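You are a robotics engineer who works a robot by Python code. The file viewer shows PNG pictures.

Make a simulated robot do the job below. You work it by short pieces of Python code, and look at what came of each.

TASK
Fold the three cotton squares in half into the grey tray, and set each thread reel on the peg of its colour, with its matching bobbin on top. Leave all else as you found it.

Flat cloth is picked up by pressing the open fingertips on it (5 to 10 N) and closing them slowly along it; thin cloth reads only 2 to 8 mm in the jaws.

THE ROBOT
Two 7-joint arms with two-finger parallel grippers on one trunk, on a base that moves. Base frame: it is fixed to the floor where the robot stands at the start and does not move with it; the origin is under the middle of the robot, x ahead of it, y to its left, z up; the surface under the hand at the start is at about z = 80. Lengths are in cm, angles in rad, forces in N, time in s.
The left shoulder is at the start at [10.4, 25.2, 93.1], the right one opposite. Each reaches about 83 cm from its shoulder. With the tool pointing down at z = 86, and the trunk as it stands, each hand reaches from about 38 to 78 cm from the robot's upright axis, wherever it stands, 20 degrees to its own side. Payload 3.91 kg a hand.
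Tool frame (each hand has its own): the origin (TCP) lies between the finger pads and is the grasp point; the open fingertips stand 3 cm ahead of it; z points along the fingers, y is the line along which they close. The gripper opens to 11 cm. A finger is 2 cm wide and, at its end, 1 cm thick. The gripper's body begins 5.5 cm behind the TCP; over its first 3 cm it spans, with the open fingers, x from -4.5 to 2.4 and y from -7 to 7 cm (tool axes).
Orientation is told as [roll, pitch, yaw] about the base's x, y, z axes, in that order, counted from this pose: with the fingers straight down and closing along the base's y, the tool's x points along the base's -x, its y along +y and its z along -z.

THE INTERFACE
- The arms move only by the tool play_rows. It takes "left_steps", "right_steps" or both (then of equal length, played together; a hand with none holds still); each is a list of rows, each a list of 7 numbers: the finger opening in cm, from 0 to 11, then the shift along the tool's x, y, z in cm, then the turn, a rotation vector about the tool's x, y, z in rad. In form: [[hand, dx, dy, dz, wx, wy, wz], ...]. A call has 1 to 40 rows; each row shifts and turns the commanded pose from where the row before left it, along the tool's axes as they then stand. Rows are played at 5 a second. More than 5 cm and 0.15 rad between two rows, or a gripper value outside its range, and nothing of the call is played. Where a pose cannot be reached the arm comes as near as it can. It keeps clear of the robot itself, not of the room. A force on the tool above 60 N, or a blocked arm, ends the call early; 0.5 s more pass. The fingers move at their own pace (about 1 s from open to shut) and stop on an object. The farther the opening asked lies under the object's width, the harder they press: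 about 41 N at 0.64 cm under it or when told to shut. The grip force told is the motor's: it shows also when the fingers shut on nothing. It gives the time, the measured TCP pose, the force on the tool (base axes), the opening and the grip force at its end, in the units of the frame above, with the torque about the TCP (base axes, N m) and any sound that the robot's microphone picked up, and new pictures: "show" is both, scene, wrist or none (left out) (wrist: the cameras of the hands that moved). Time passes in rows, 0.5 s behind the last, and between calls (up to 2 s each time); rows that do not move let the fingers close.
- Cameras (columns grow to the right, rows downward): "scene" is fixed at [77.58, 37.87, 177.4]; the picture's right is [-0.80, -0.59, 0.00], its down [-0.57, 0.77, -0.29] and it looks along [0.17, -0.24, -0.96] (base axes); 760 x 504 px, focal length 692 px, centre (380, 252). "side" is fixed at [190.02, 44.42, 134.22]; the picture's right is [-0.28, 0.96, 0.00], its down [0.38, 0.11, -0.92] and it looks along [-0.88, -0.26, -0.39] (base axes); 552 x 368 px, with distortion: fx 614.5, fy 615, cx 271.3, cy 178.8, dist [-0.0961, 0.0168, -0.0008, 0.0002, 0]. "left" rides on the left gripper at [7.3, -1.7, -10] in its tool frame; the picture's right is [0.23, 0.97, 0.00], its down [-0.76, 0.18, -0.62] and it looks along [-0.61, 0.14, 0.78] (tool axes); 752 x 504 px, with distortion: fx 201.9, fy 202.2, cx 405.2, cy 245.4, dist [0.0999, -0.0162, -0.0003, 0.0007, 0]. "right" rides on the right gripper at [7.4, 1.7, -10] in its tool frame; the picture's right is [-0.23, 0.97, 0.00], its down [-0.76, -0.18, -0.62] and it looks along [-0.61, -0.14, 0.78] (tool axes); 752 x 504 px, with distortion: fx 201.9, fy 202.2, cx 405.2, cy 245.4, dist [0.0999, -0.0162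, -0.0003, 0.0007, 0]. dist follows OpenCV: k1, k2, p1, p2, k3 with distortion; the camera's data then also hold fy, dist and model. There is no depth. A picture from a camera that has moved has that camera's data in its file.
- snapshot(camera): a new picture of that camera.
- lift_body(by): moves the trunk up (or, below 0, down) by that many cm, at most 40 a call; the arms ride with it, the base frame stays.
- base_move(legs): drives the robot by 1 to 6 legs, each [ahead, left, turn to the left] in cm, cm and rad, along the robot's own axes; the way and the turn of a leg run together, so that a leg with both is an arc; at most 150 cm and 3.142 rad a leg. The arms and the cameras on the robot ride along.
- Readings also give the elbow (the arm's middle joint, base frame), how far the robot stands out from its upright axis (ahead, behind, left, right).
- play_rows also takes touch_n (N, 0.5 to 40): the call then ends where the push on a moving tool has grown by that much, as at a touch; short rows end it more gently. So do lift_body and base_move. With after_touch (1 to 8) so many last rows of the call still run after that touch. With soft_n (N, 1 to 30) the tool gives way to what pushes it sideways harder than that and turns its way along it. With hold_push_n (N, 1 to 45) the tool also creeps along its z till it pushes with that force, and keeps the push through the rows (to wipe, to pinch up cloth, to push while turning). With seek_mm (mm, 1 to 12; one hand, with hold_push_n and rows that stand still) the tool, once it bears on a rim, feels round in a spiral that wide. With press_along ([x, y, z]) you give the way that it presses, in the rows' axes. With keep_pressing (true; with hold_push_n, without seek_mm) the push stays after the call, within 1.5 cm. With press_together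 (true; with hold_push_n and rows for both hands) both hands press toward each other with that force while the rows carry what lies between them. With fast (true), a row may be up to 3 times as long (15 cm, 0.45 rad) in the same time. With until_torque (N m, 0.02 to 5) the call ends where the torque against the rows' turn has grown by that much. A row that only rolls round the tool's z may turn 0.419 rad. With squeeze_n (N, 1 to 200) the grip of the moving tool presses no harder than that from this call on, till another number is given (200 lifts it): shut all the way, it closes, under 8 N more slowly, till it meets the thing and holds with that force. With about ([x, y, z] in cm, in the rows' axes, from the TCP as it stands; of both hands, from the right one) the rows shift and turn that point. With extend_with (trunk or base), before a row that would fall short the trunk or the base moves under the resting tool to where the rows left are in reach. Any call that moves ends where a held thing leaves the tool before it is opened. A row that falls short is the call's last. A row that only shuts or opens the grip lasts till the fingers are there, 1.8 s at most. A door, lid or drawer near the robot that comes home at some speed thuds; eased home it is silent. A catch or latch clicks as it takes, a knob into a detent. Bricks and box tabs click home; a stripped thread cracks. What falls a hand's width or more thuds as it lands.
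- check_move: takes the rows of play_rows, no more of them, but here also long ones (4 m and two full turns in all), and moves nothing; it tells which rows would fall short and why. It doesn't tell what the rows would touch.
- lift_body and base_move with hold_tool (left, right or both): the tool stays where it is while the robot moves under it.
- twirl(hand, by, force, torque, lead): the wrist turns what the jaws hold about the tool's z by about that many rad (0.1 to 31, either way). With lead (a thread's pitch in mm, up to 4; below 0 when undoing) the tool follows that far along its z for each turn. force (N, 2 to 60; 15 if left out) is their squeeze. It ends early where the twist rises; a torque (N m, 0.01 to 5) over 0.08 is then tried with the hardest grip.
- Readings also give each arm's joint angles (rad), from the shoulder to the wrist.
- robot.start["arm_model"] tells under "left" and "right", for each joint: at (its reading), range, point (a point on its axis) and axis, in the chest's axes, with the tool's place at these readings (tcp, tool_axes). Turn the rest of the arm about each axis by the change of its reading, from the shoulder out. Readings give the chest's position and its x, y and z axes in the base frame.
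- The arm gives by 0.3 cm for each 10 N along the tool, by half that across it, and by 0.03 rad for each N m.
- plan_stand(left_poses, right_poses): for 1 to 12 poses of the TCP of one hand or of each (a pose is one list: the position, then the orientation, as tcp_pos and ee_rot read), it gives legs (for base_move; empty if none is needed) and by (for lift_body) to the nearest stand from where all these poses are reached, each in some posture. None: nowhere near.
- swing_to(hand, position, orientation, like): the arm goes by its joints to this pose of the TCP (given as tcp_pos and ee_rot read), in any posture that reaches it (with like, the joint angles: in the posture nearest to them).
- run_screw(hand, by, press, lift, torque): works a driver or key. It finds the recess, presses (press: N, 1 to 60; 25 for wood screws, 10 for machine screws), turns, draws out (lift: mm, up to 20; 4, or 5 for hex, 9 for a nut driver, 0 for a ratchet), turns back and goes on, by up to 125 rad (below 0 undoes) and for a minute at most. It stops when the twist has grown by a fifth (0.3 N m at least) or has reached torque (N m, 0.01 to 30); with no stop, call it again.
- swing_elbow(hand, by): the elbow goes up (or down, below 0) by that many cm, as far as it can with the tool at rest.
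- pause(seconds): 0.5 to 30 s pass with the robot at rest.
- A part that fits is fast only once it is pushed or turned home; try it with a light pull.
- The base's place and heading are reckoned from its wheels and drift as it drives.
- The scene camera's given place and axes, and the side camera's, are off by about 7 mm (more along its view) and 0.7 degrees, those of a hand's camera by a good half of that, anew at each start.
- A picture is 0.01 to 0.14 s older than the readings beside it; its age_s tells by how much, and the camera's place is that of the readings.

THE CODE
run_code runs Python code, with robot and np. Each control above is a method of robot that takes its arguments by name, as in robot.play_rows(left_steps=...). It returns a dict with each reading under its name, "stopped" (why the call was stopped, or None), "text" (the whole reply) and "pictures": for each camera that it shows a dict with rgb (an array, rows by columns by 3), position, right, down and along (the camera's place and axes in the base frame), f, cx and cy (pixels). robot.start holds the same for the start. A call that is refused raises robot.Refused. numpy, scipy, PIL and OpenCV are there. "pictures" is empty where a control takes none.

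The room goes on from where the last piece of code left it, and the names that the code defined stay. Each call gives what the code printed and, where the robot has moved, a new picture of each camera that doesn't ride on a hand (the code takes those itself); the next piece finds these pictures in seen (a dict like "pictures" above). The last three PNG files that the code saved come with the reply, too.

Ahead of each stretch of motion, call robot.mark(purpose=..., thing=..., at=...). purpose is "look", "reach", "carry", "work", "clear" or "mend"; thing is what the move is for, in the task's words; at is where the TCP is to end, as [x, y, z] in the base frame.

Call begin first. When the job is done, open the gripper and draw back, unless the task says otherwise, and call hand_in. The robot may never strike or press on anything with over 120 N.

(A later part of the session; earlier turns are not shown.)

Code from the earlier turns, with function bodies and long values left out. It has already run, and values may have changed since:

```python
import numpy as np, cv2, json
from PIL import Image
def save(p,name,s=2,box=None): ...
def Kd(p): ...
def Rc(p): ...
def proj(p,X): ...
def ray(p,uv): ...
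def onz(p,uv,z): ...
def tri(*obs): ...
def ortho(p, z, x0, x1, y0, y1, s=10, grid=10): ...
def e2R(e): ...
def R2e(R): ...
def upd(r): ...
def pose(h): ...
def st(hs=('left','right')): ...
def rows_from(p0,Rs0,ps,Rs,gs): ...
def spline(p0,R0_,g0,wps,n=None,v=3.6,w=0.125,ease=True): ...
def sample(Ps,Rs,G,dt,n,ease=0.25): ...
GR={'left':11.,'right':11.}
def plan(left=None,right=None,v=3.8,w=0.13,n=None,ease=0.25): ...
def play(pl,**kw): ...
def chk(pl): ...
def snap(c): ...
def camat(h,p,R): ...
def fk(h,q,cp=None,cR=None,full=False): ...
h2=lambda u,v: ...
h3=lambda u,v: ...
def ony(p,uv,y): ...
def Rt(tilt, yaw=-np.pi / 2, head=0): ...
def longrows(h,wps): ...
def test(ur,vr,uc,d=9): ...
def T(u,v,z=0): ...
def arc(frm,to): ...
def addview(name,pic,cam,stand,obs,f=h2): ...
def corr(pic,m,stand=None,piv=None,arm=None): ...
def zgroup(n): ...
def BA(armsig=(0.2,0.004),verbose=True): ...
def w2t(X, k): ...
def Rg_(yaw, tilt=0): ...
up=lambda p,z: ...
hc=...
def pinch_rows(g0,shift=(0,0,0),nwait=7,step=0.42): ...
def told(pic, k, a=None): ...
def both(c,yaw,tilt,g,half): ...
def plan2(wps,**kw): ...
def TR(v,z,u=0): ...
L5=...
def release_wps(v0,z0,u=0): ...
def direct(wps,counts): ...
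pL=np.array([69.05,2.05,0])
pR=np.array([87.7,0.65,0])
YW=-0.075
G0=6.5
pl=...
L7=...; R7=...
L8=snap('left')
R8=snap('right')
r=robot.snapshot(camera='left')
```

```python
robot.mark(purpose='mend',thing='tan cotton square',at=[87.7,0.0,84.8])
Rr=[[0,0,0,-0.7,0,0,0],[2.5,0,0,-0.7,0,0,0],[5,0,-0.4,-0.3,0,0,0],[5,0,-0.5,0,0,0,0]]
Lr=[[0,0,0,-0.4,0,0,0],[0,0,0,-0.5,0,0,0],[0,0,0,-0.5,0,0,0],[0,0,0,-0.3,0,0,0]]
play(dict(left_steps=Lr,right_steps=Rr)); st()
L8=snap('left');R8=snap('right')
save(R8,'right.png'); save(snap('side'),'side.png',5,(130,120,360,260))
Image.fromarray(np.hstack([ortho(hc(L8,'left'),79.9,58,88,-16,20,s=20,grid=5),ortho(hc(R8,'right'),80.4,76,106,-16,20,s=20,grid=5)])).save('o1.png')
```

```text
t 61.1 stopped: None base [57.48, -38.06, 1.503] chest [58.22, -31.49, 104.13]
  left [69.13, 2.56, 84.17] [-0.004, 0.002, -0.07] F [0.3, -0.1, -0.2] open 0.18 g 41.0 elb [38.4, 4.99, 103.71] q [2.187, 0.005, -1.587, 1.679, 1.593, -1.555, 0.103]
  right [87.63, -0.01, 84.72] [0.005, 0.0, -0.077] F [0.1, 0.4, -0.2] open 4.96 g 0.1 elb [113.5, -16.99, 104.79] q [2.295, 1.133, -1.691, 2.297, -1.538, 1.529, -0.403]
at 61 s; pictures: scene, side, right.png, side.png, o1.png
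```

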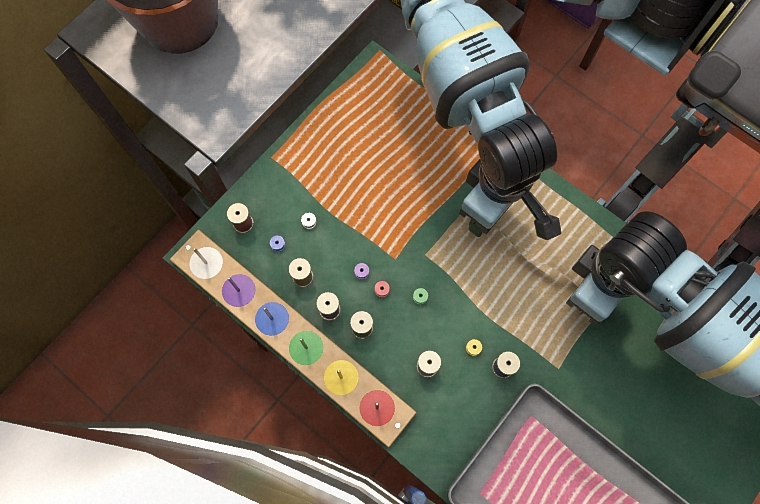

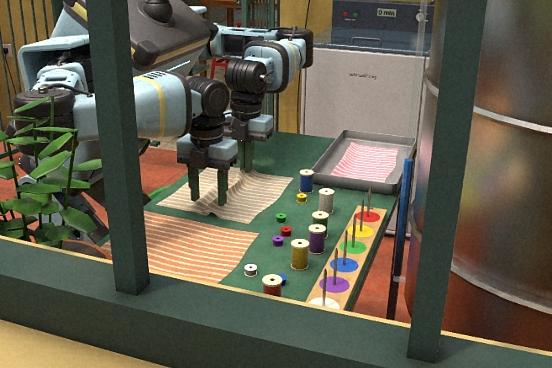

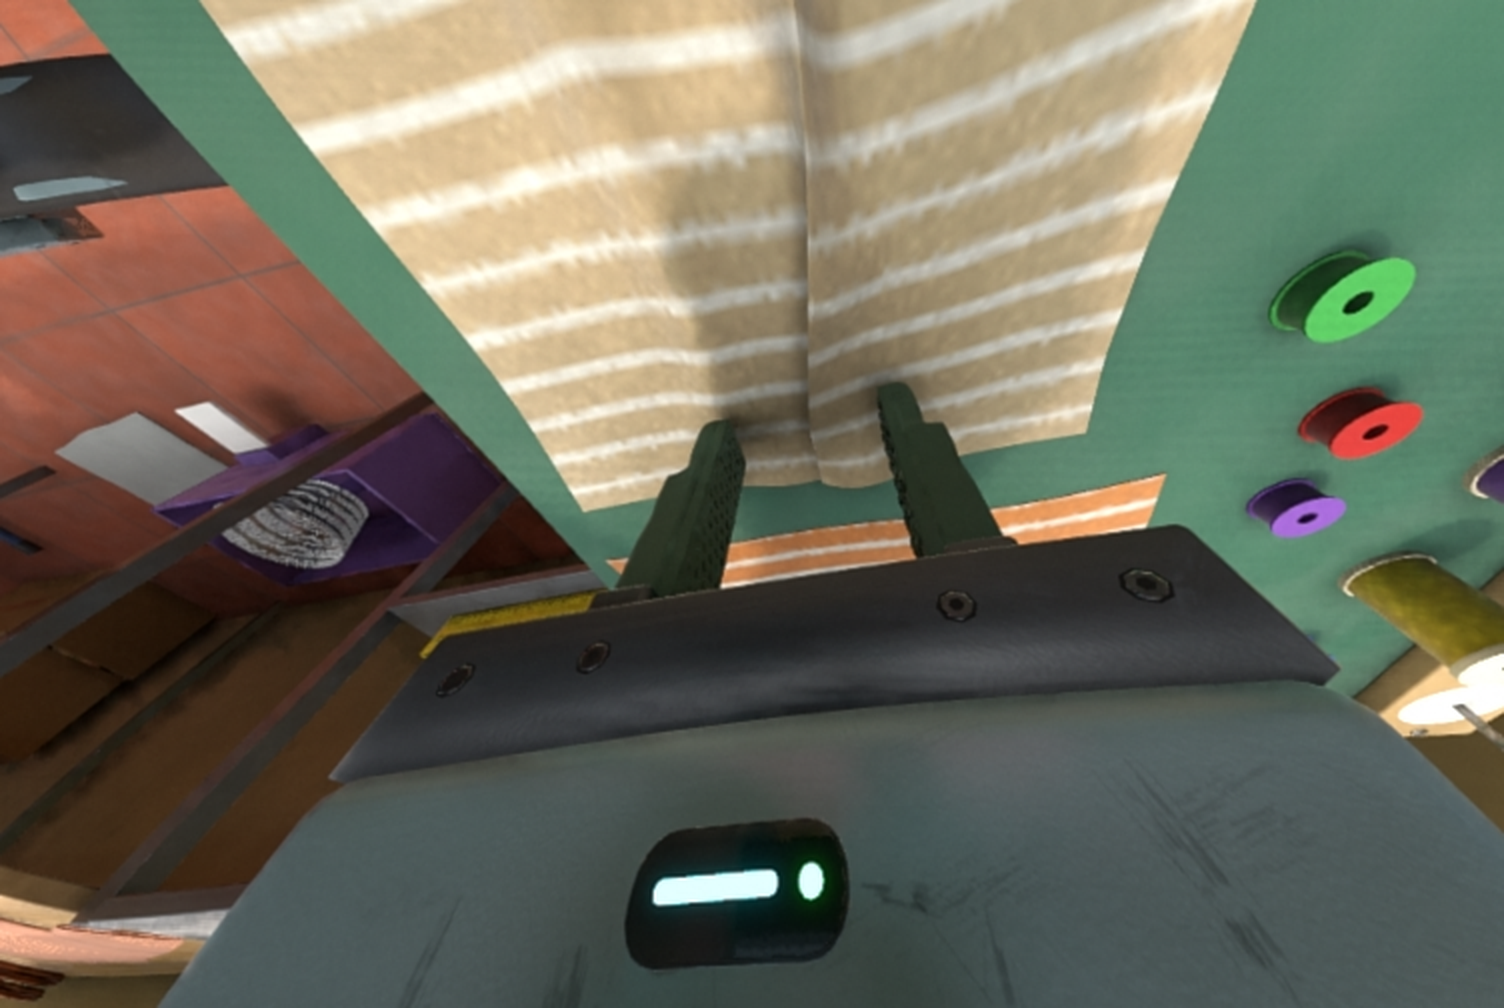

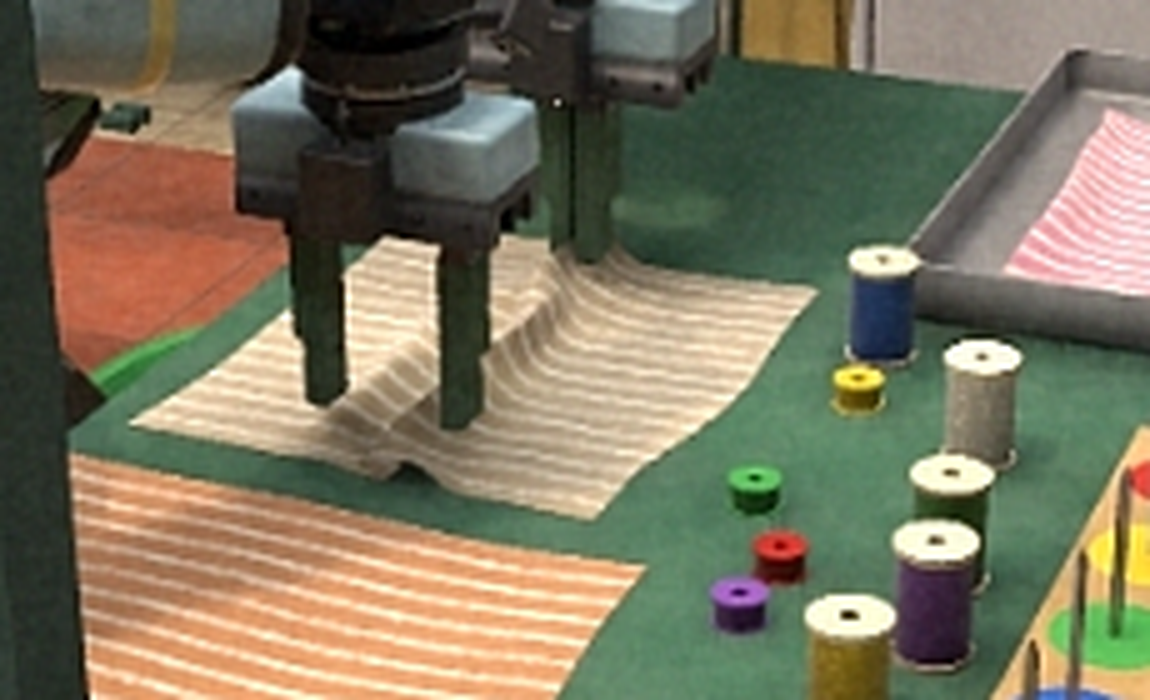

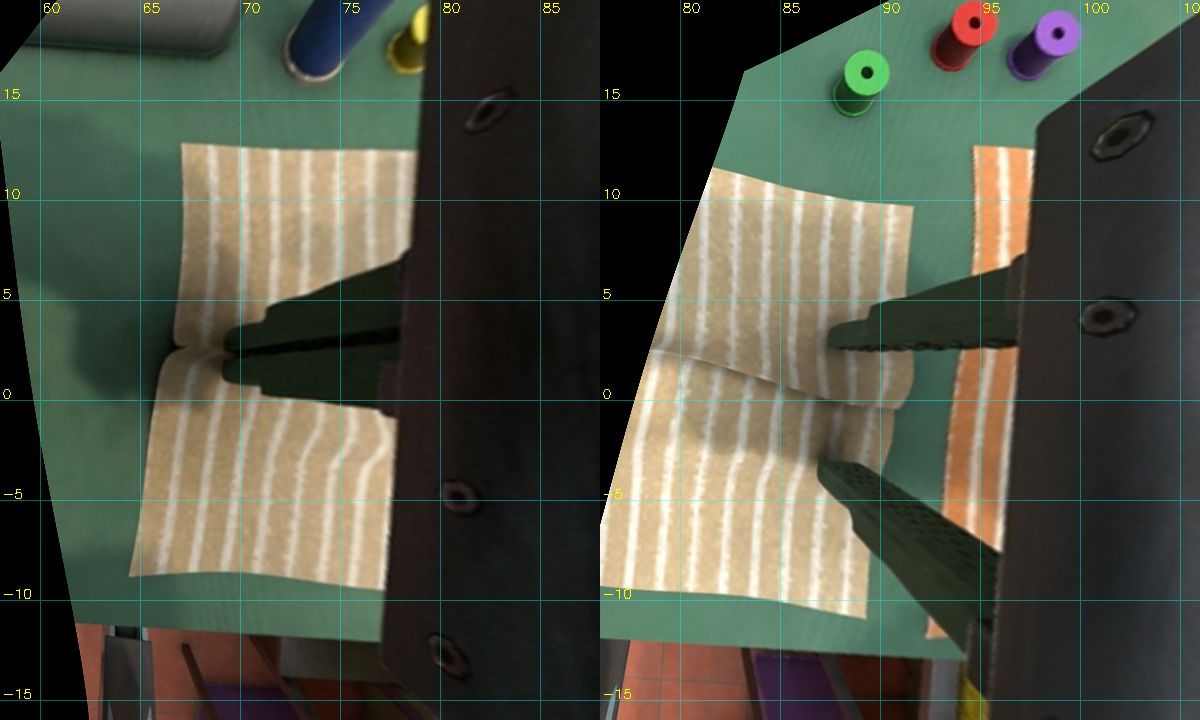

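```python
save(R8,'right.png',6,(270,90,550,270))
save(L5,'left.png',10,(370,130,520,230))
ims=[snap('side')['rgb'].astype(float) for i in range(4)]
save(np.mean(ims,0),'side.png',12,(150,160,290,235))
```

```text
at 61 s; pictures: right.png, left.png, side.png
```

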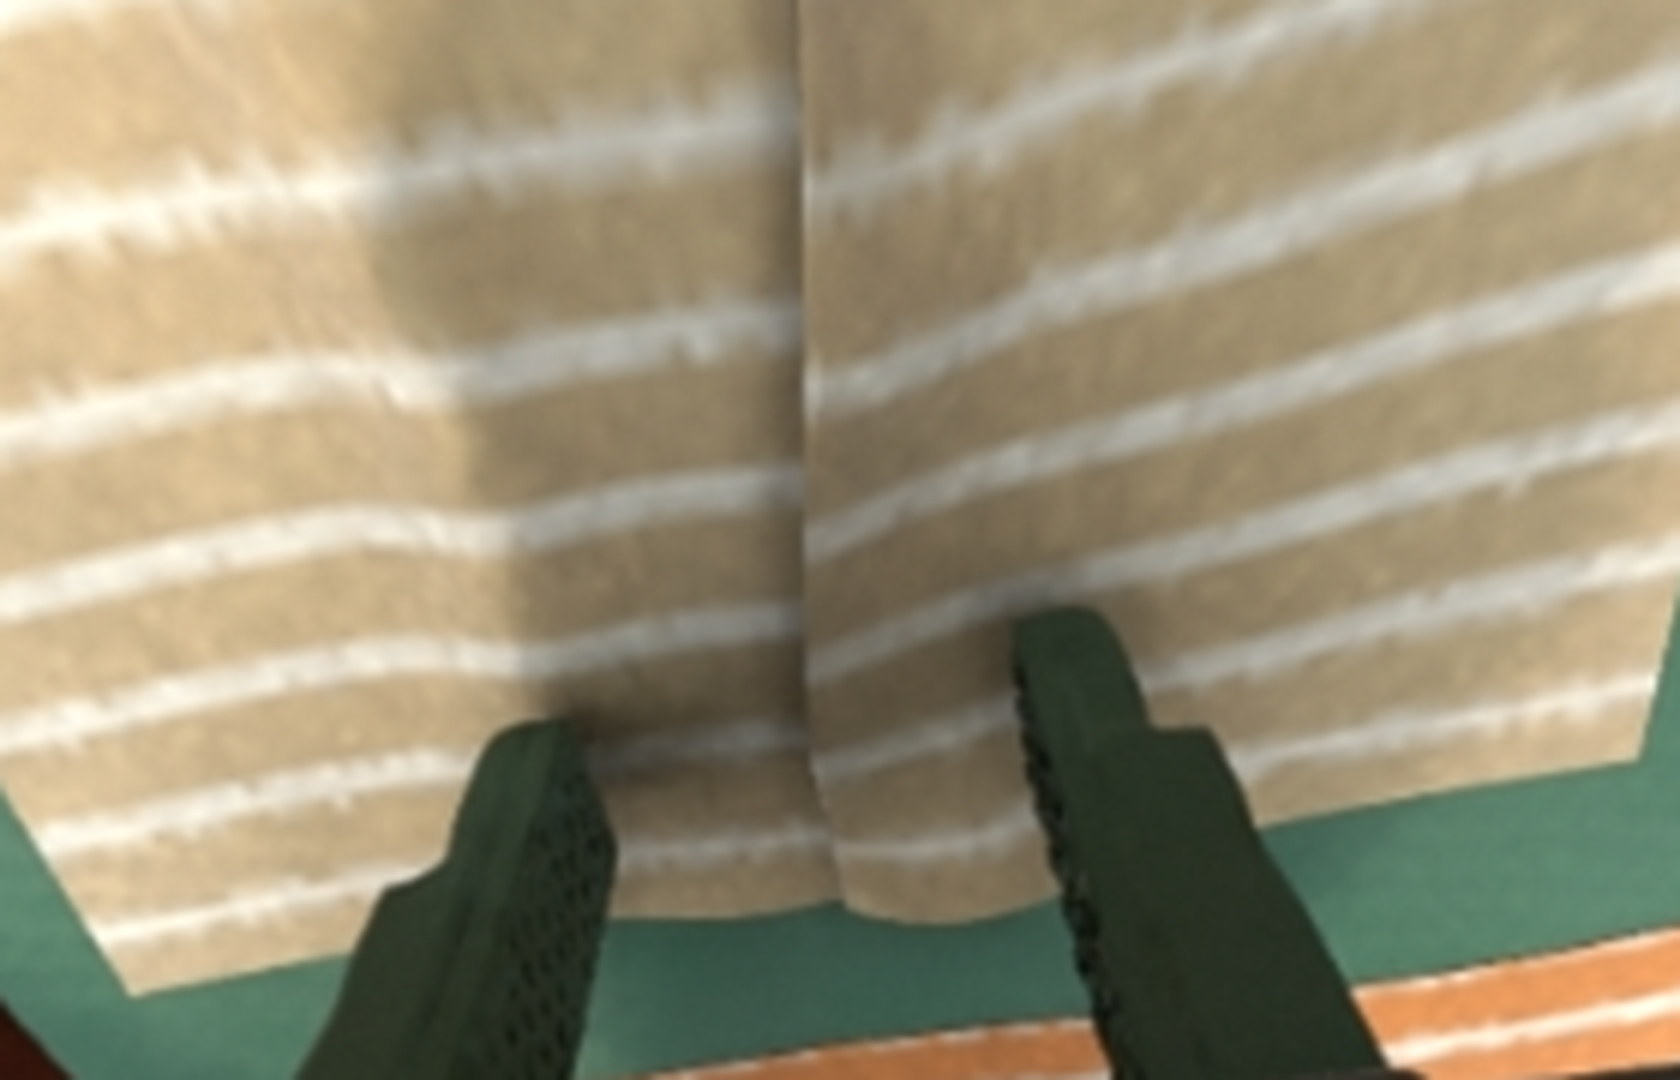

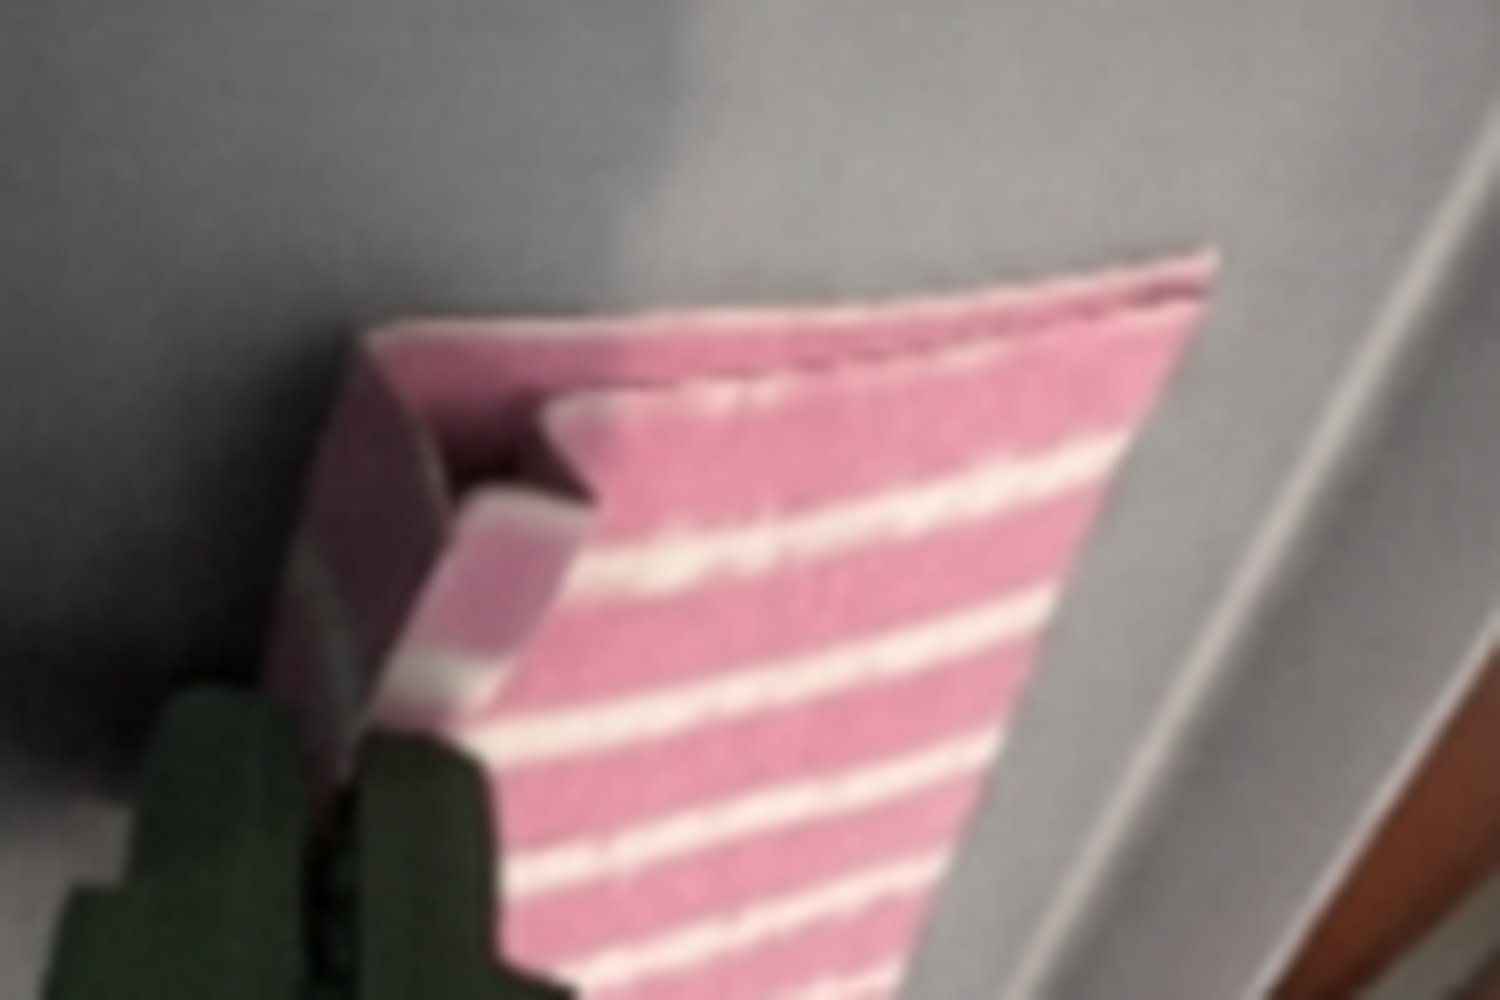

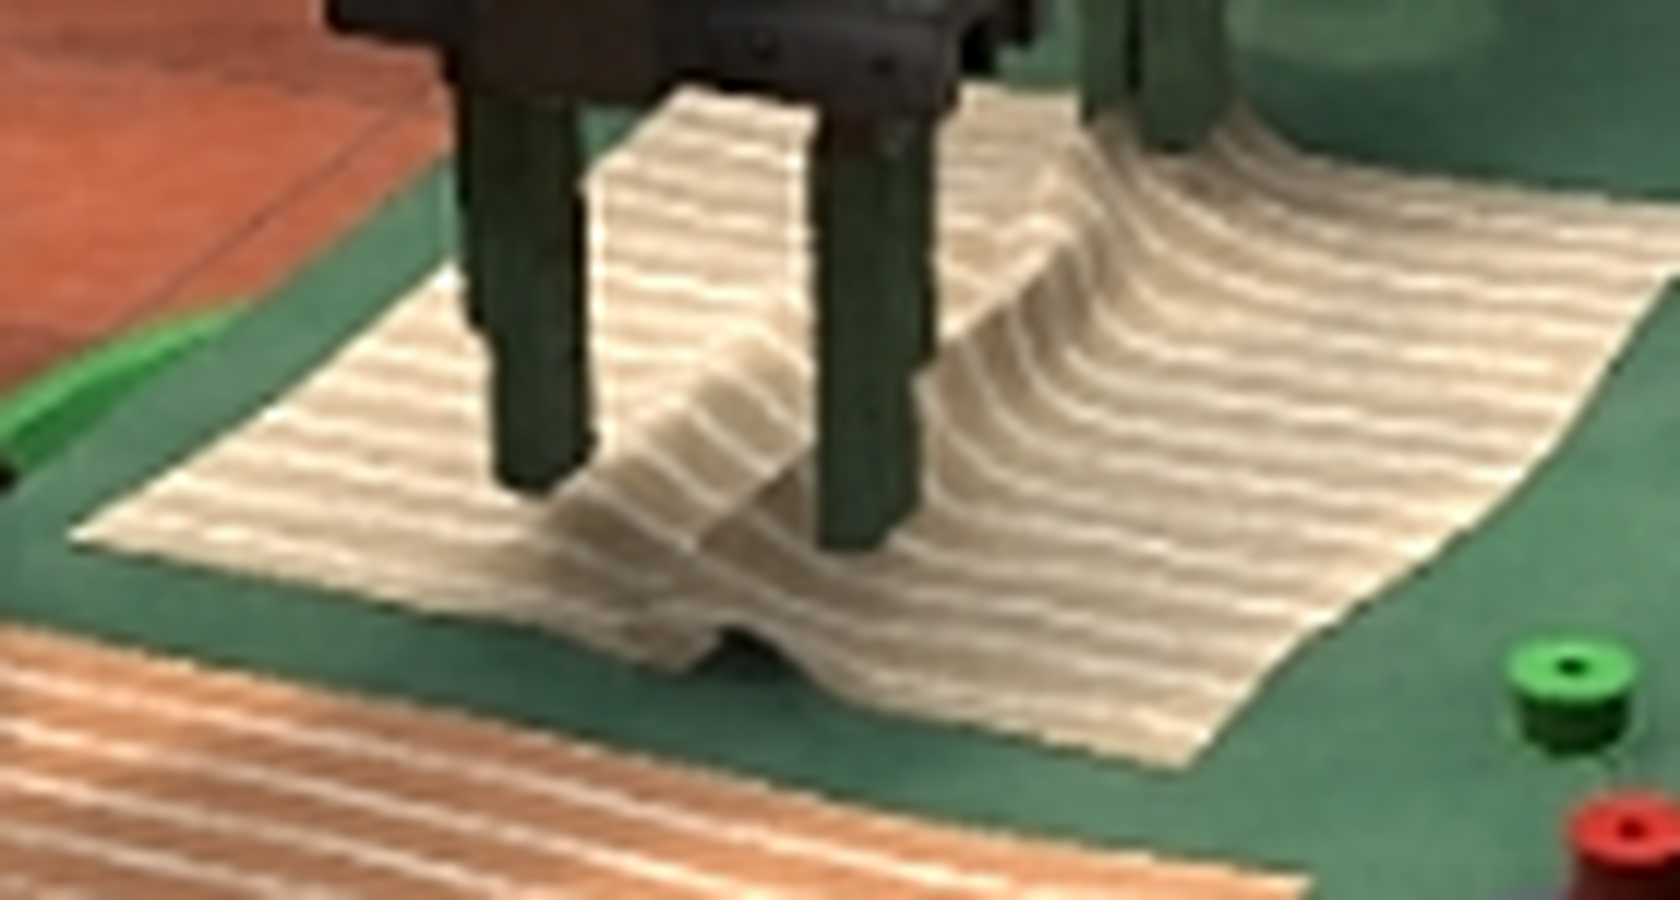

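```python
robot.mark(purpose='mend',thing='tan cotton square',at=[68.8,2.3,88.6])
p,R=pose('left')
pl=plan(left=[(p+[-0.4,-0.2,4.4],R,0)],v=1.0)
play(pl); st()
L8=snap('left');R8=snap('right')
save(R8,'right.png',3,(200,0,650,330)); save(snap('side'),'side.png',10,(150,130,310,235))
Image.fromarray(np.hstack([ortho(hc(L8,'left'),79.9,58,88,-16,20,s=20,grid=5),ortho(hc(R8,'right'),80.4,76,106,-16,20,s=20,grid=5)])).save('o1.png')
```

```text
t 62.8 stopped: None base [57.49, -38.06, 1.503] chest [58.23, -31.49, 104.13]
  left [68.73, 2.36, 88.5] [-0.004, 0.002, -0.07] F [0.1, -0.3, -0.1] open 0.18 g 40.8 elb [38.01, 4.91, 105.79] q [2.243, 0.016, -1.513, 1.689, 1.66, -1.62, 0.108]
  right [87.63, 0.01, 84.69] [0.005, 0.0, -0.075] F [0.2, 0.4, -0.1] open 4.96 g 0.1 elb [113.5, -16.99, 104.79] q [2.293, 1.131, -1.691, 2.297, -1.538, 1.529, -0.405]
at 63 s; pictures: scene, side, right.png, side.png, o1.png
```

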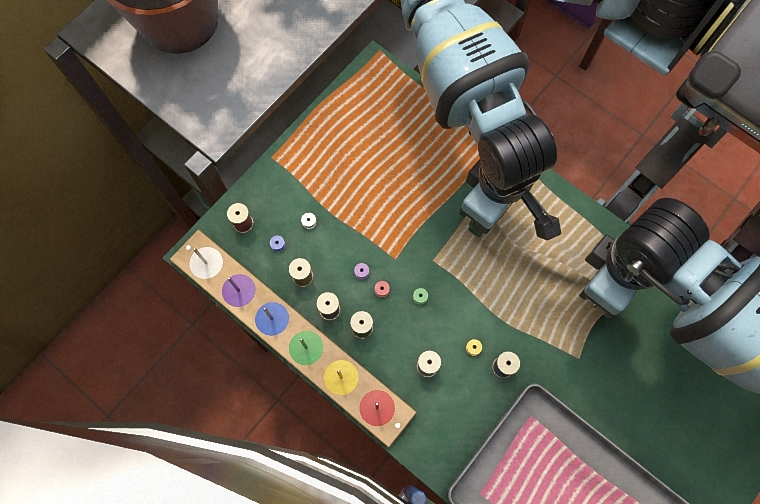

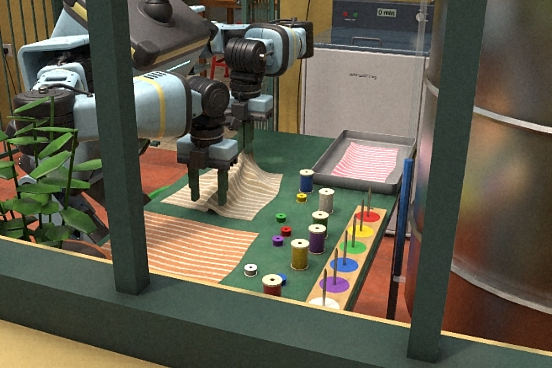

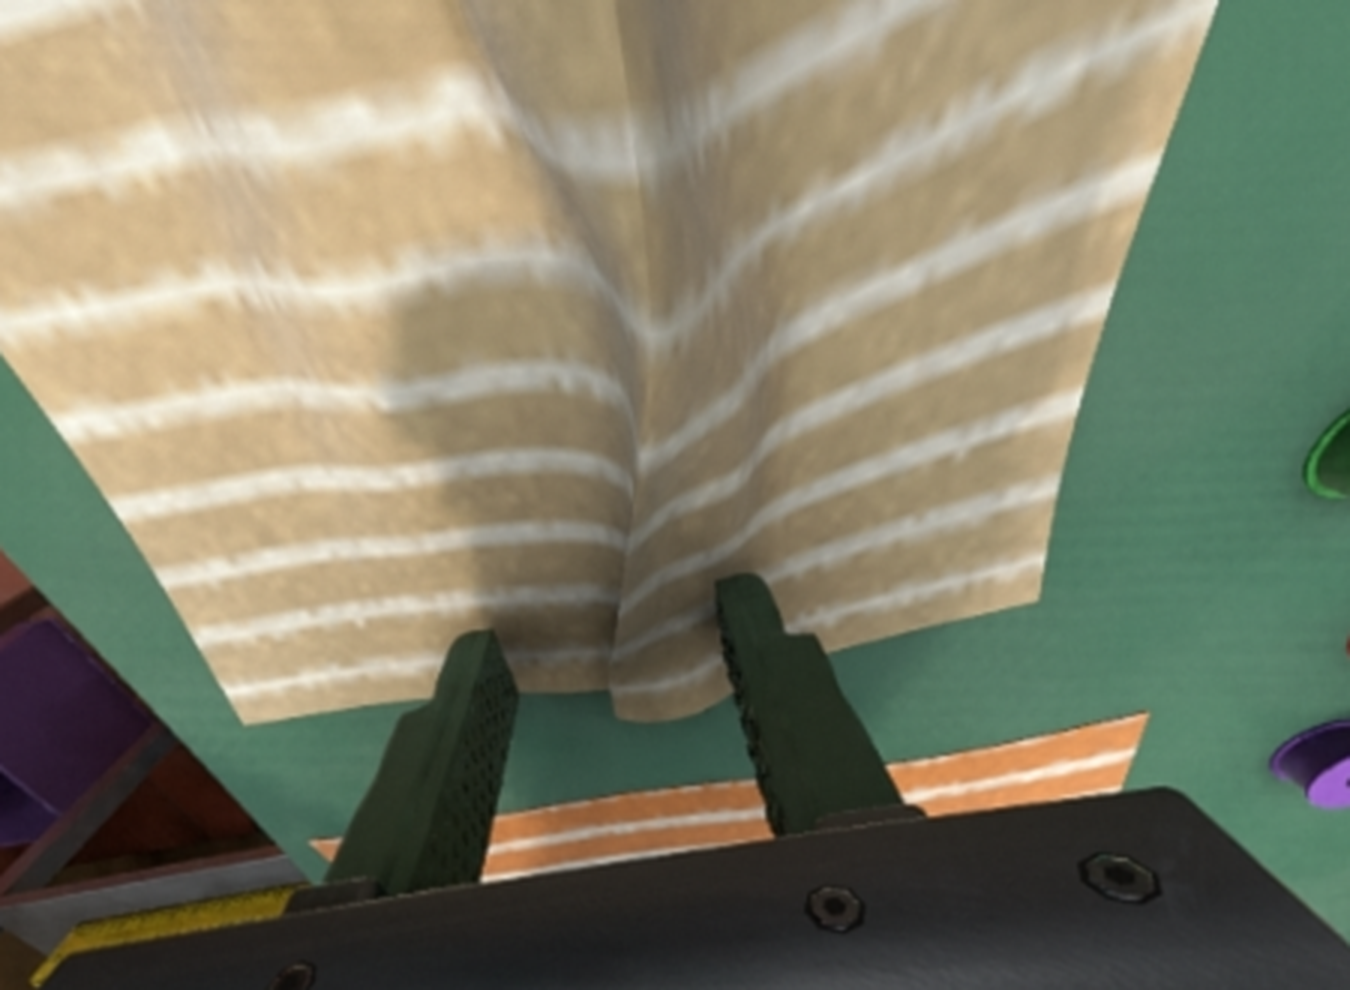

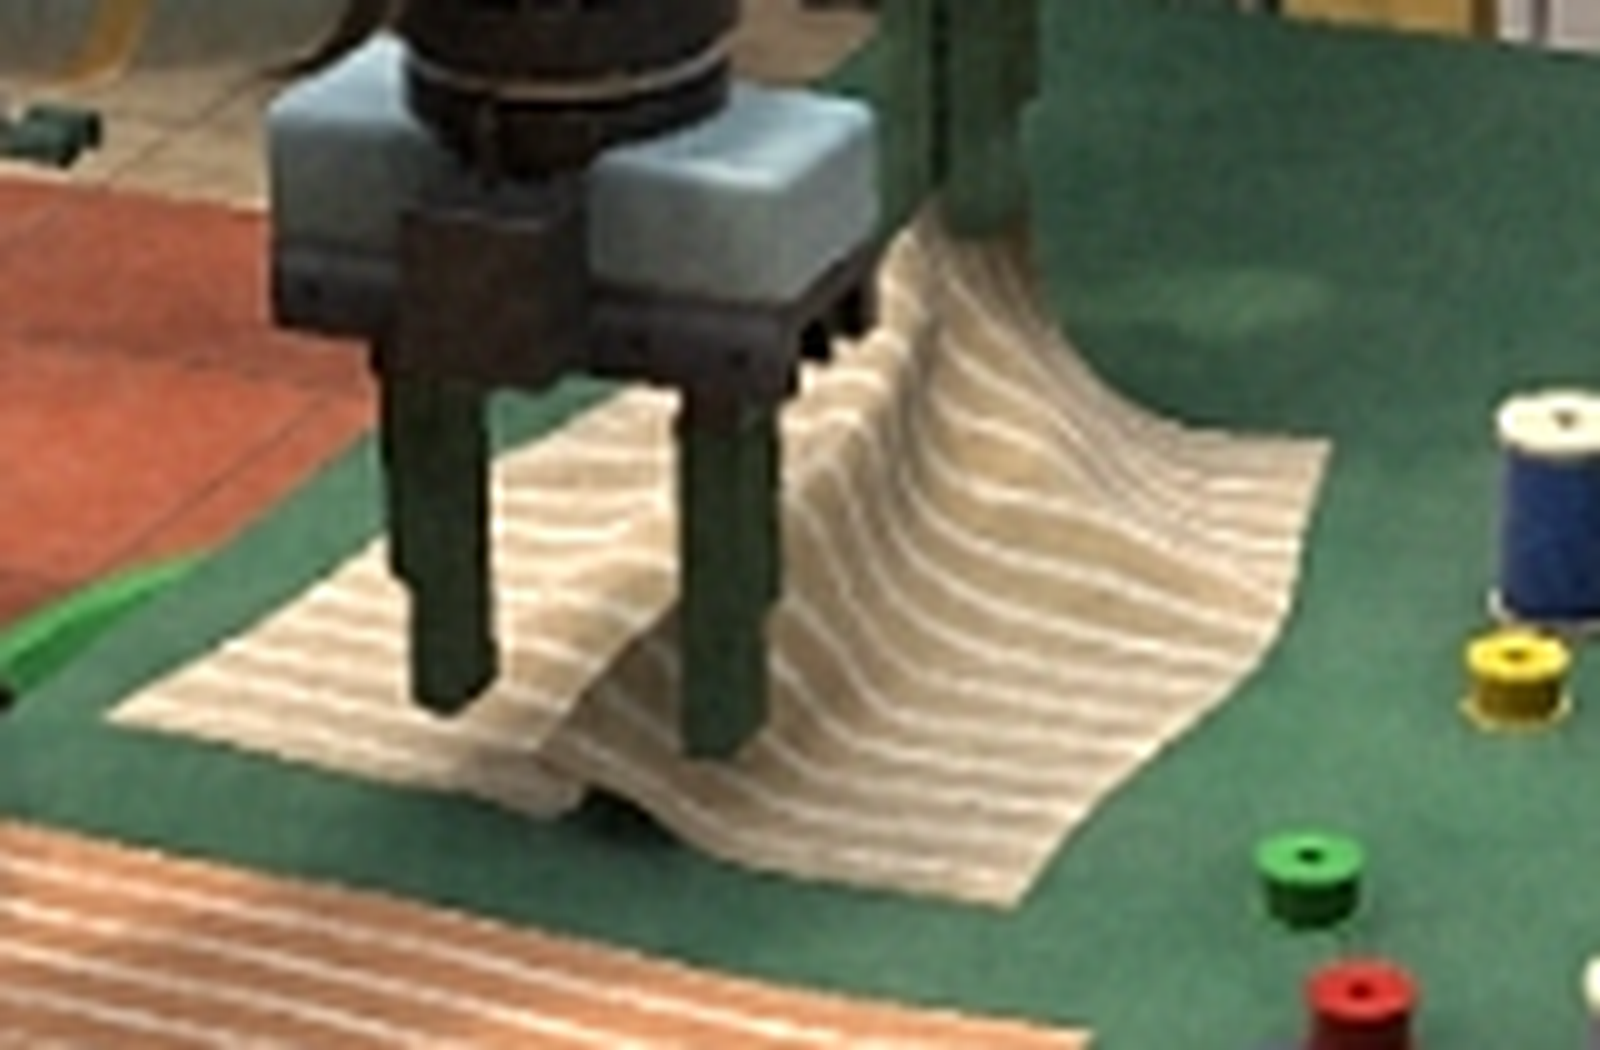

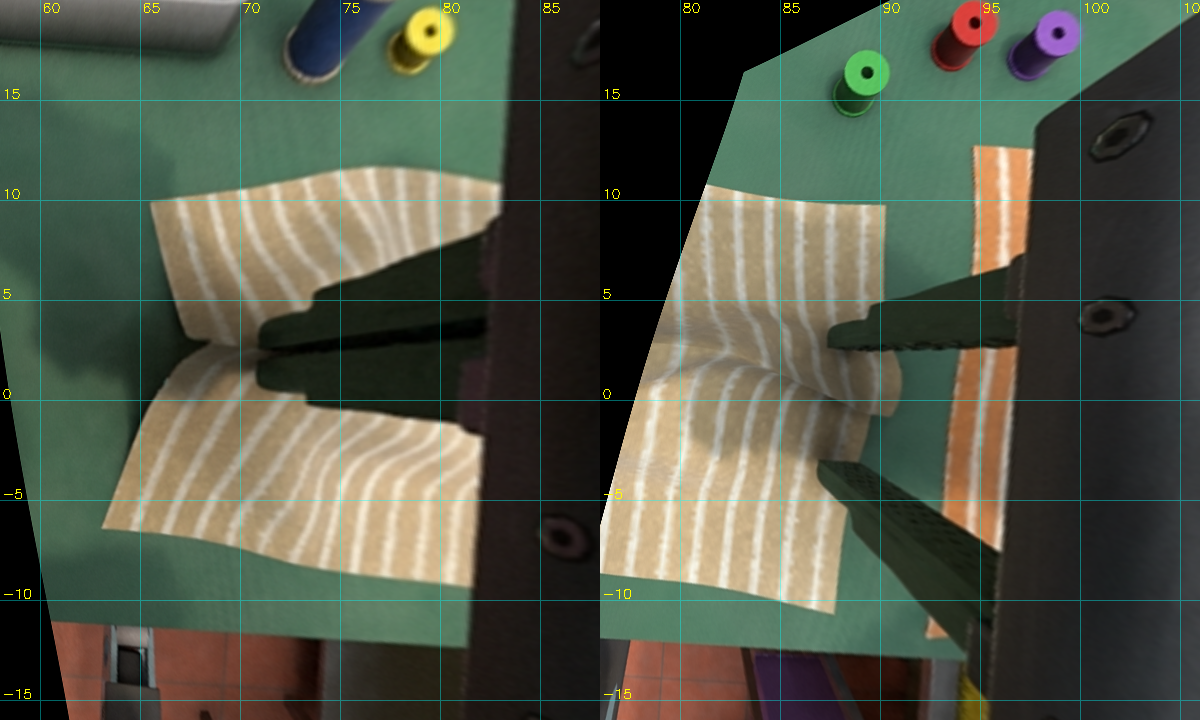

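```python
robot.mark(purpose='work',thing='tan cotton square',at=[85.9,0.3,83.4])
rows=[[4.6,0.85,0.05,0.1,0,0,0],[4.0,0.85,0.05,0.2,0,0,0],[4.0,0,0,0.5,0,0,0]]
play(dict(right_steps=rows))
r=play(dict(right_steps=pinch_rows(4.0,(0,0,0.2),nwait=3,step=0.45)+[[0]*7]*2),hold_push_n=7); st()
L8=snap('left');R8=snap('right')
save(R8,'right.png',3,(200,0,650,330)); save(snap('side'),'side.png',10,(150,130,310,235))
Image.fromarray(np.hstack([ortho(hc(L8,'left'),79.9,58,88,-16,20,s=20,grid=5),ortho(hc(R8,'right'),80.4,76,106,-16,20,s=20,grid=5)])).save('o1.png')
```

```text
t 68.1 stopped: stopped in row 11 (right hand): the held thing left the tool; the commanded pose is now the measured one base [57.49, -38.06, 1.503] chest [58.22, -31.5, 104.13]
  left [68.74, 2.34, 88.52] [-0.005, 0.002, -0.07] F [0.1, -0.3, -0.1] open 0.18 g 40.7 elb [38.11, 4.9, 105.81] q [2.243, 0.016, -1.513, 1.689, 1.66, -1.62, 0.108]
  right [85.94, 0.23, 83.53] [0.005, -0.004, -0.077] F [0.3, 0.3, 1.0] open 0.46 g 0.2 elb [112.61, -15.2, 104.29] q [2.255, 1.075, -1.689, 2.295, -1.573, 1.513, -0.347]
at 68 s; pictures: scene, side, right.png, side.png, o1.png
```

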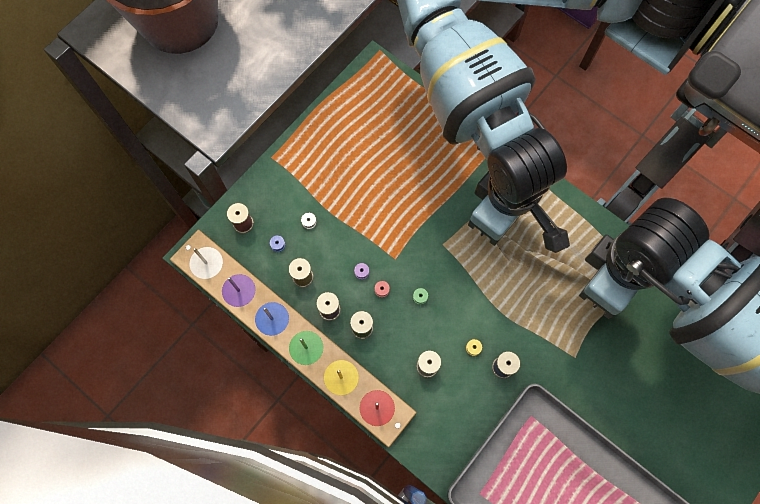

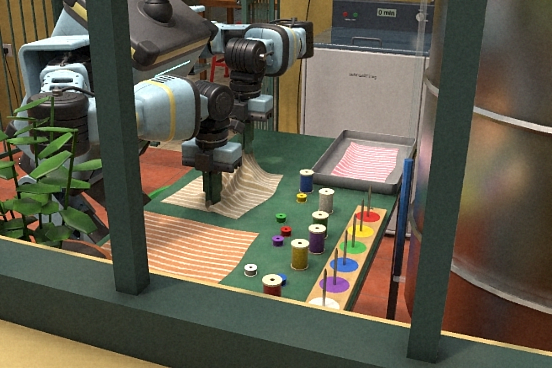

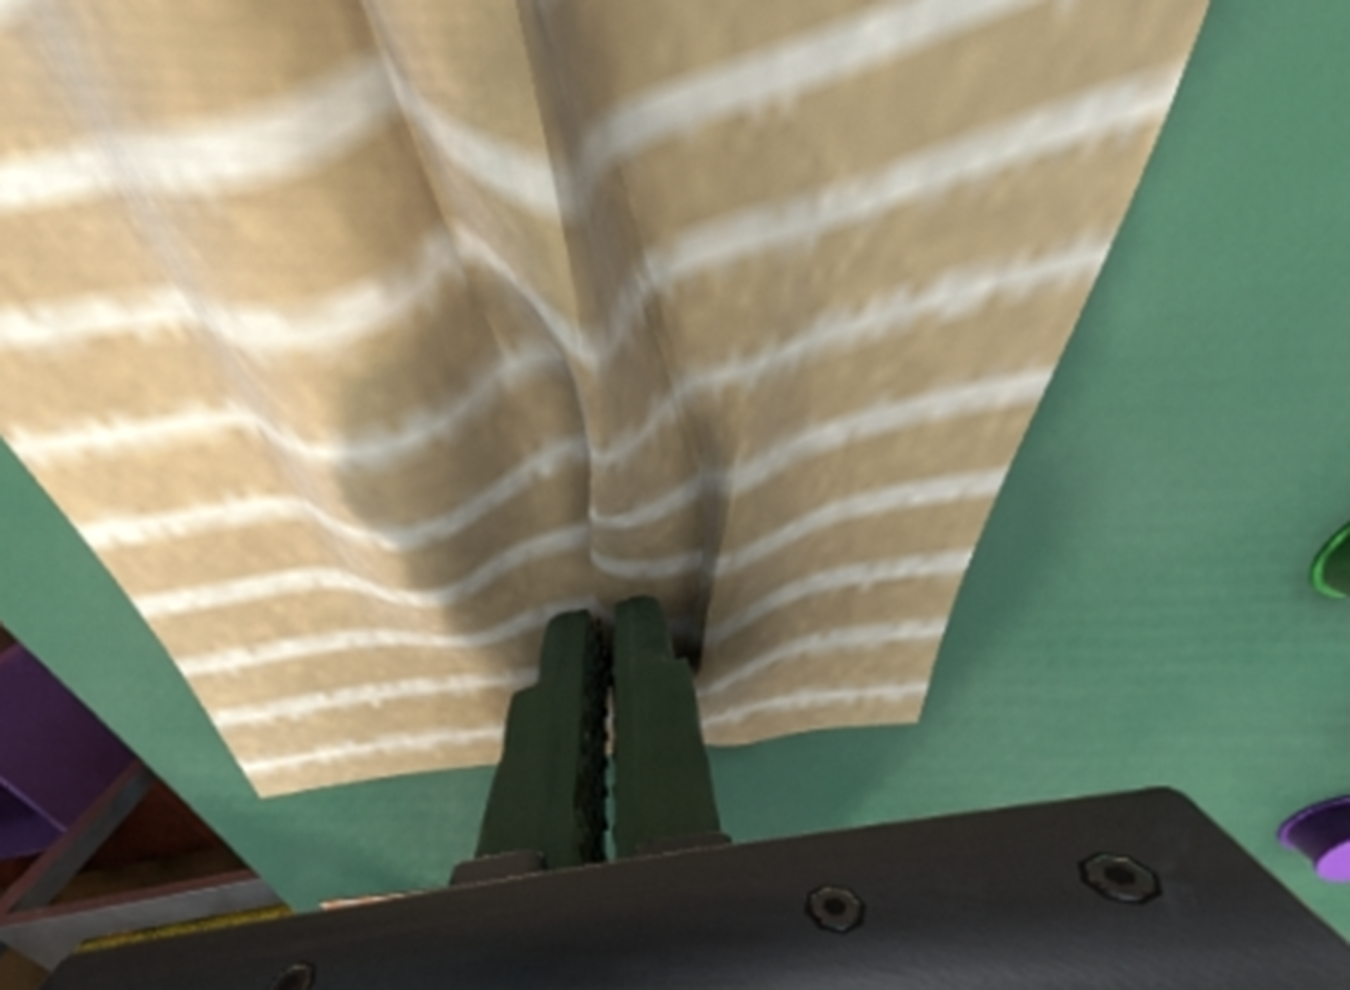

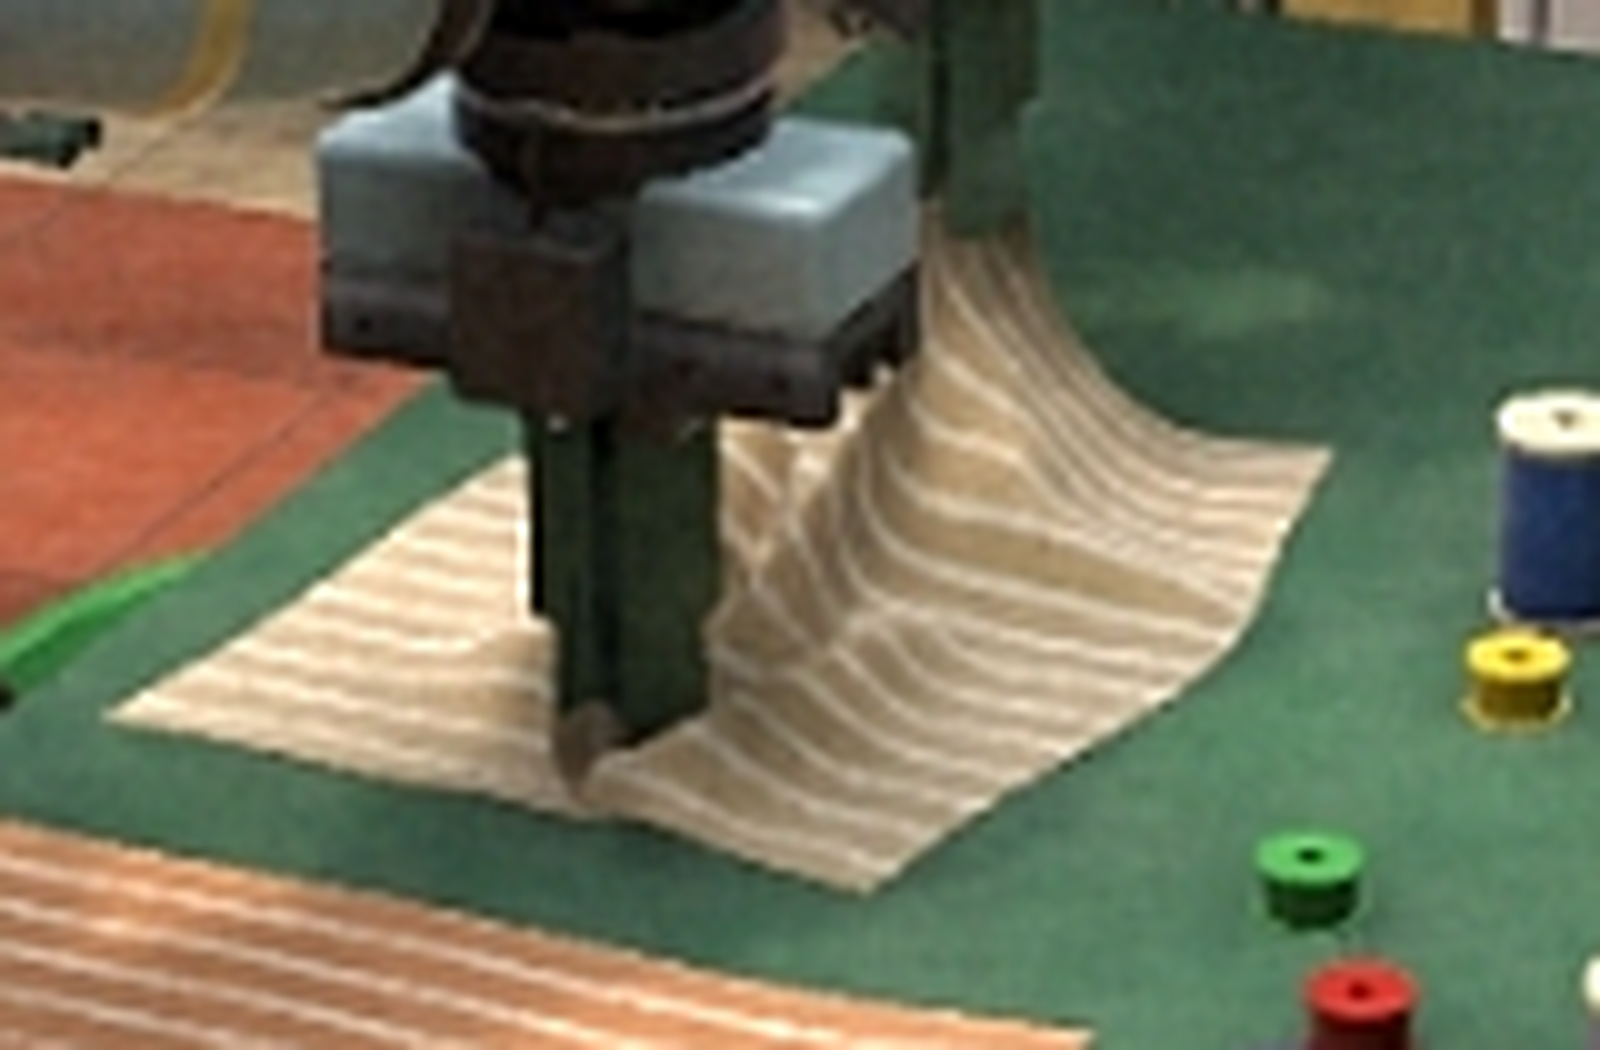

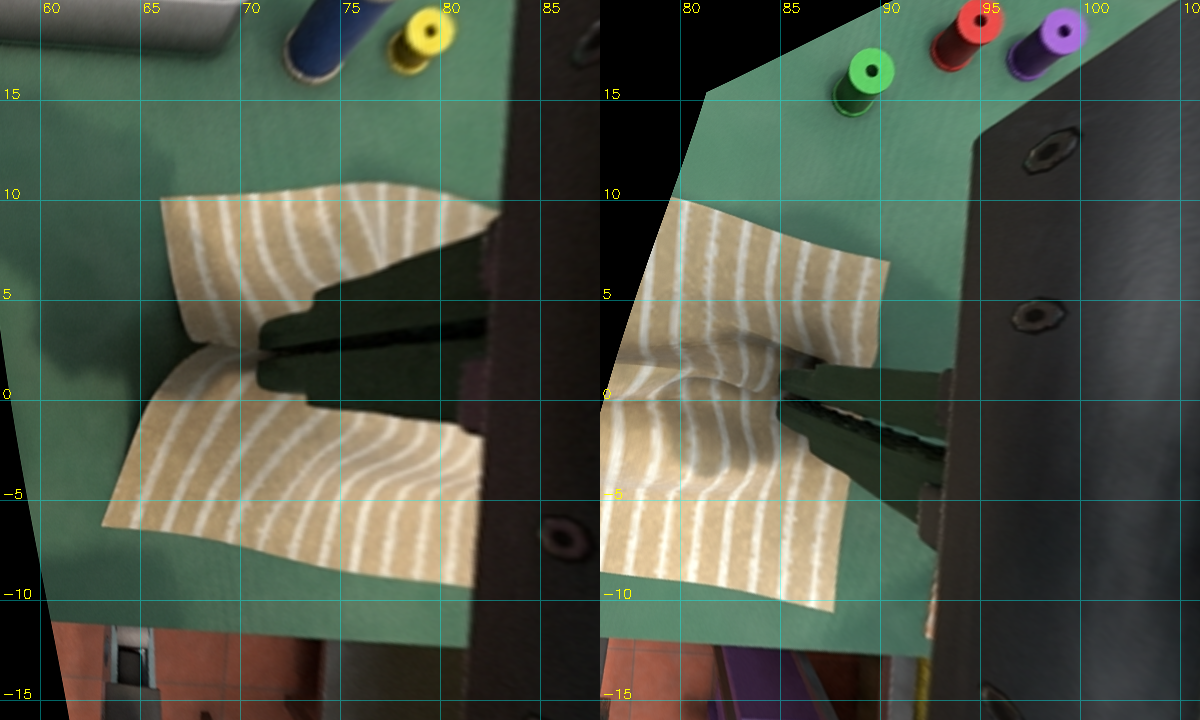

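```python
robot.mark(purpose='mend',thing='tan cotton square',at=[68,2.2,92.5])
GR['right']=0.5
p,R=pose('left');q,Q=pose('right')
pl=direct([{'left':(p,R,0),'right':(q+[0,0,2.0],Q,2.5)},{'left':(p+[-0.6,-0.1,3.5],R,0),'right':(q+[0,0,5.0],Q,4.5)}],[3,5])
play(pl); st()
L8=snap('left');R8=snap('right')
save(R8,'right.png',3,(200,0,650,330)); save(snap('side'),'side.png',10,(150,120,310,235))
save(snap('scene'),'scene.png',6,(410,150,650,380))
```

```text
t 70.0 stopped: None base [57.48, -38.06, 1.503] chest [58.23, -31.49, 104.13]
  left [68.19, 2.26, 91.98] [-0.005, 0.0, -0.07] F [0.0, -0.2, -0.1] open 0.18 g 41.0 elb [37.6, 4.79, 107.4] q [2.288, 0.028, -1.456, 1.689, 1.712, -1.674, 0.108]
  right [85.99, 0.23, 88.46] [0.009, -0.002, -0.075] F [0.0, 0.2, -0.2] open 4.44 g 0.1 elb [112.61, -15.4, 105.99] q [2.334, 1.075, -1.604, 2.286, -1.443, 1.604, -0.354]
at 70 s; pictures: scene, side, right.png, side.png, scene.png
```

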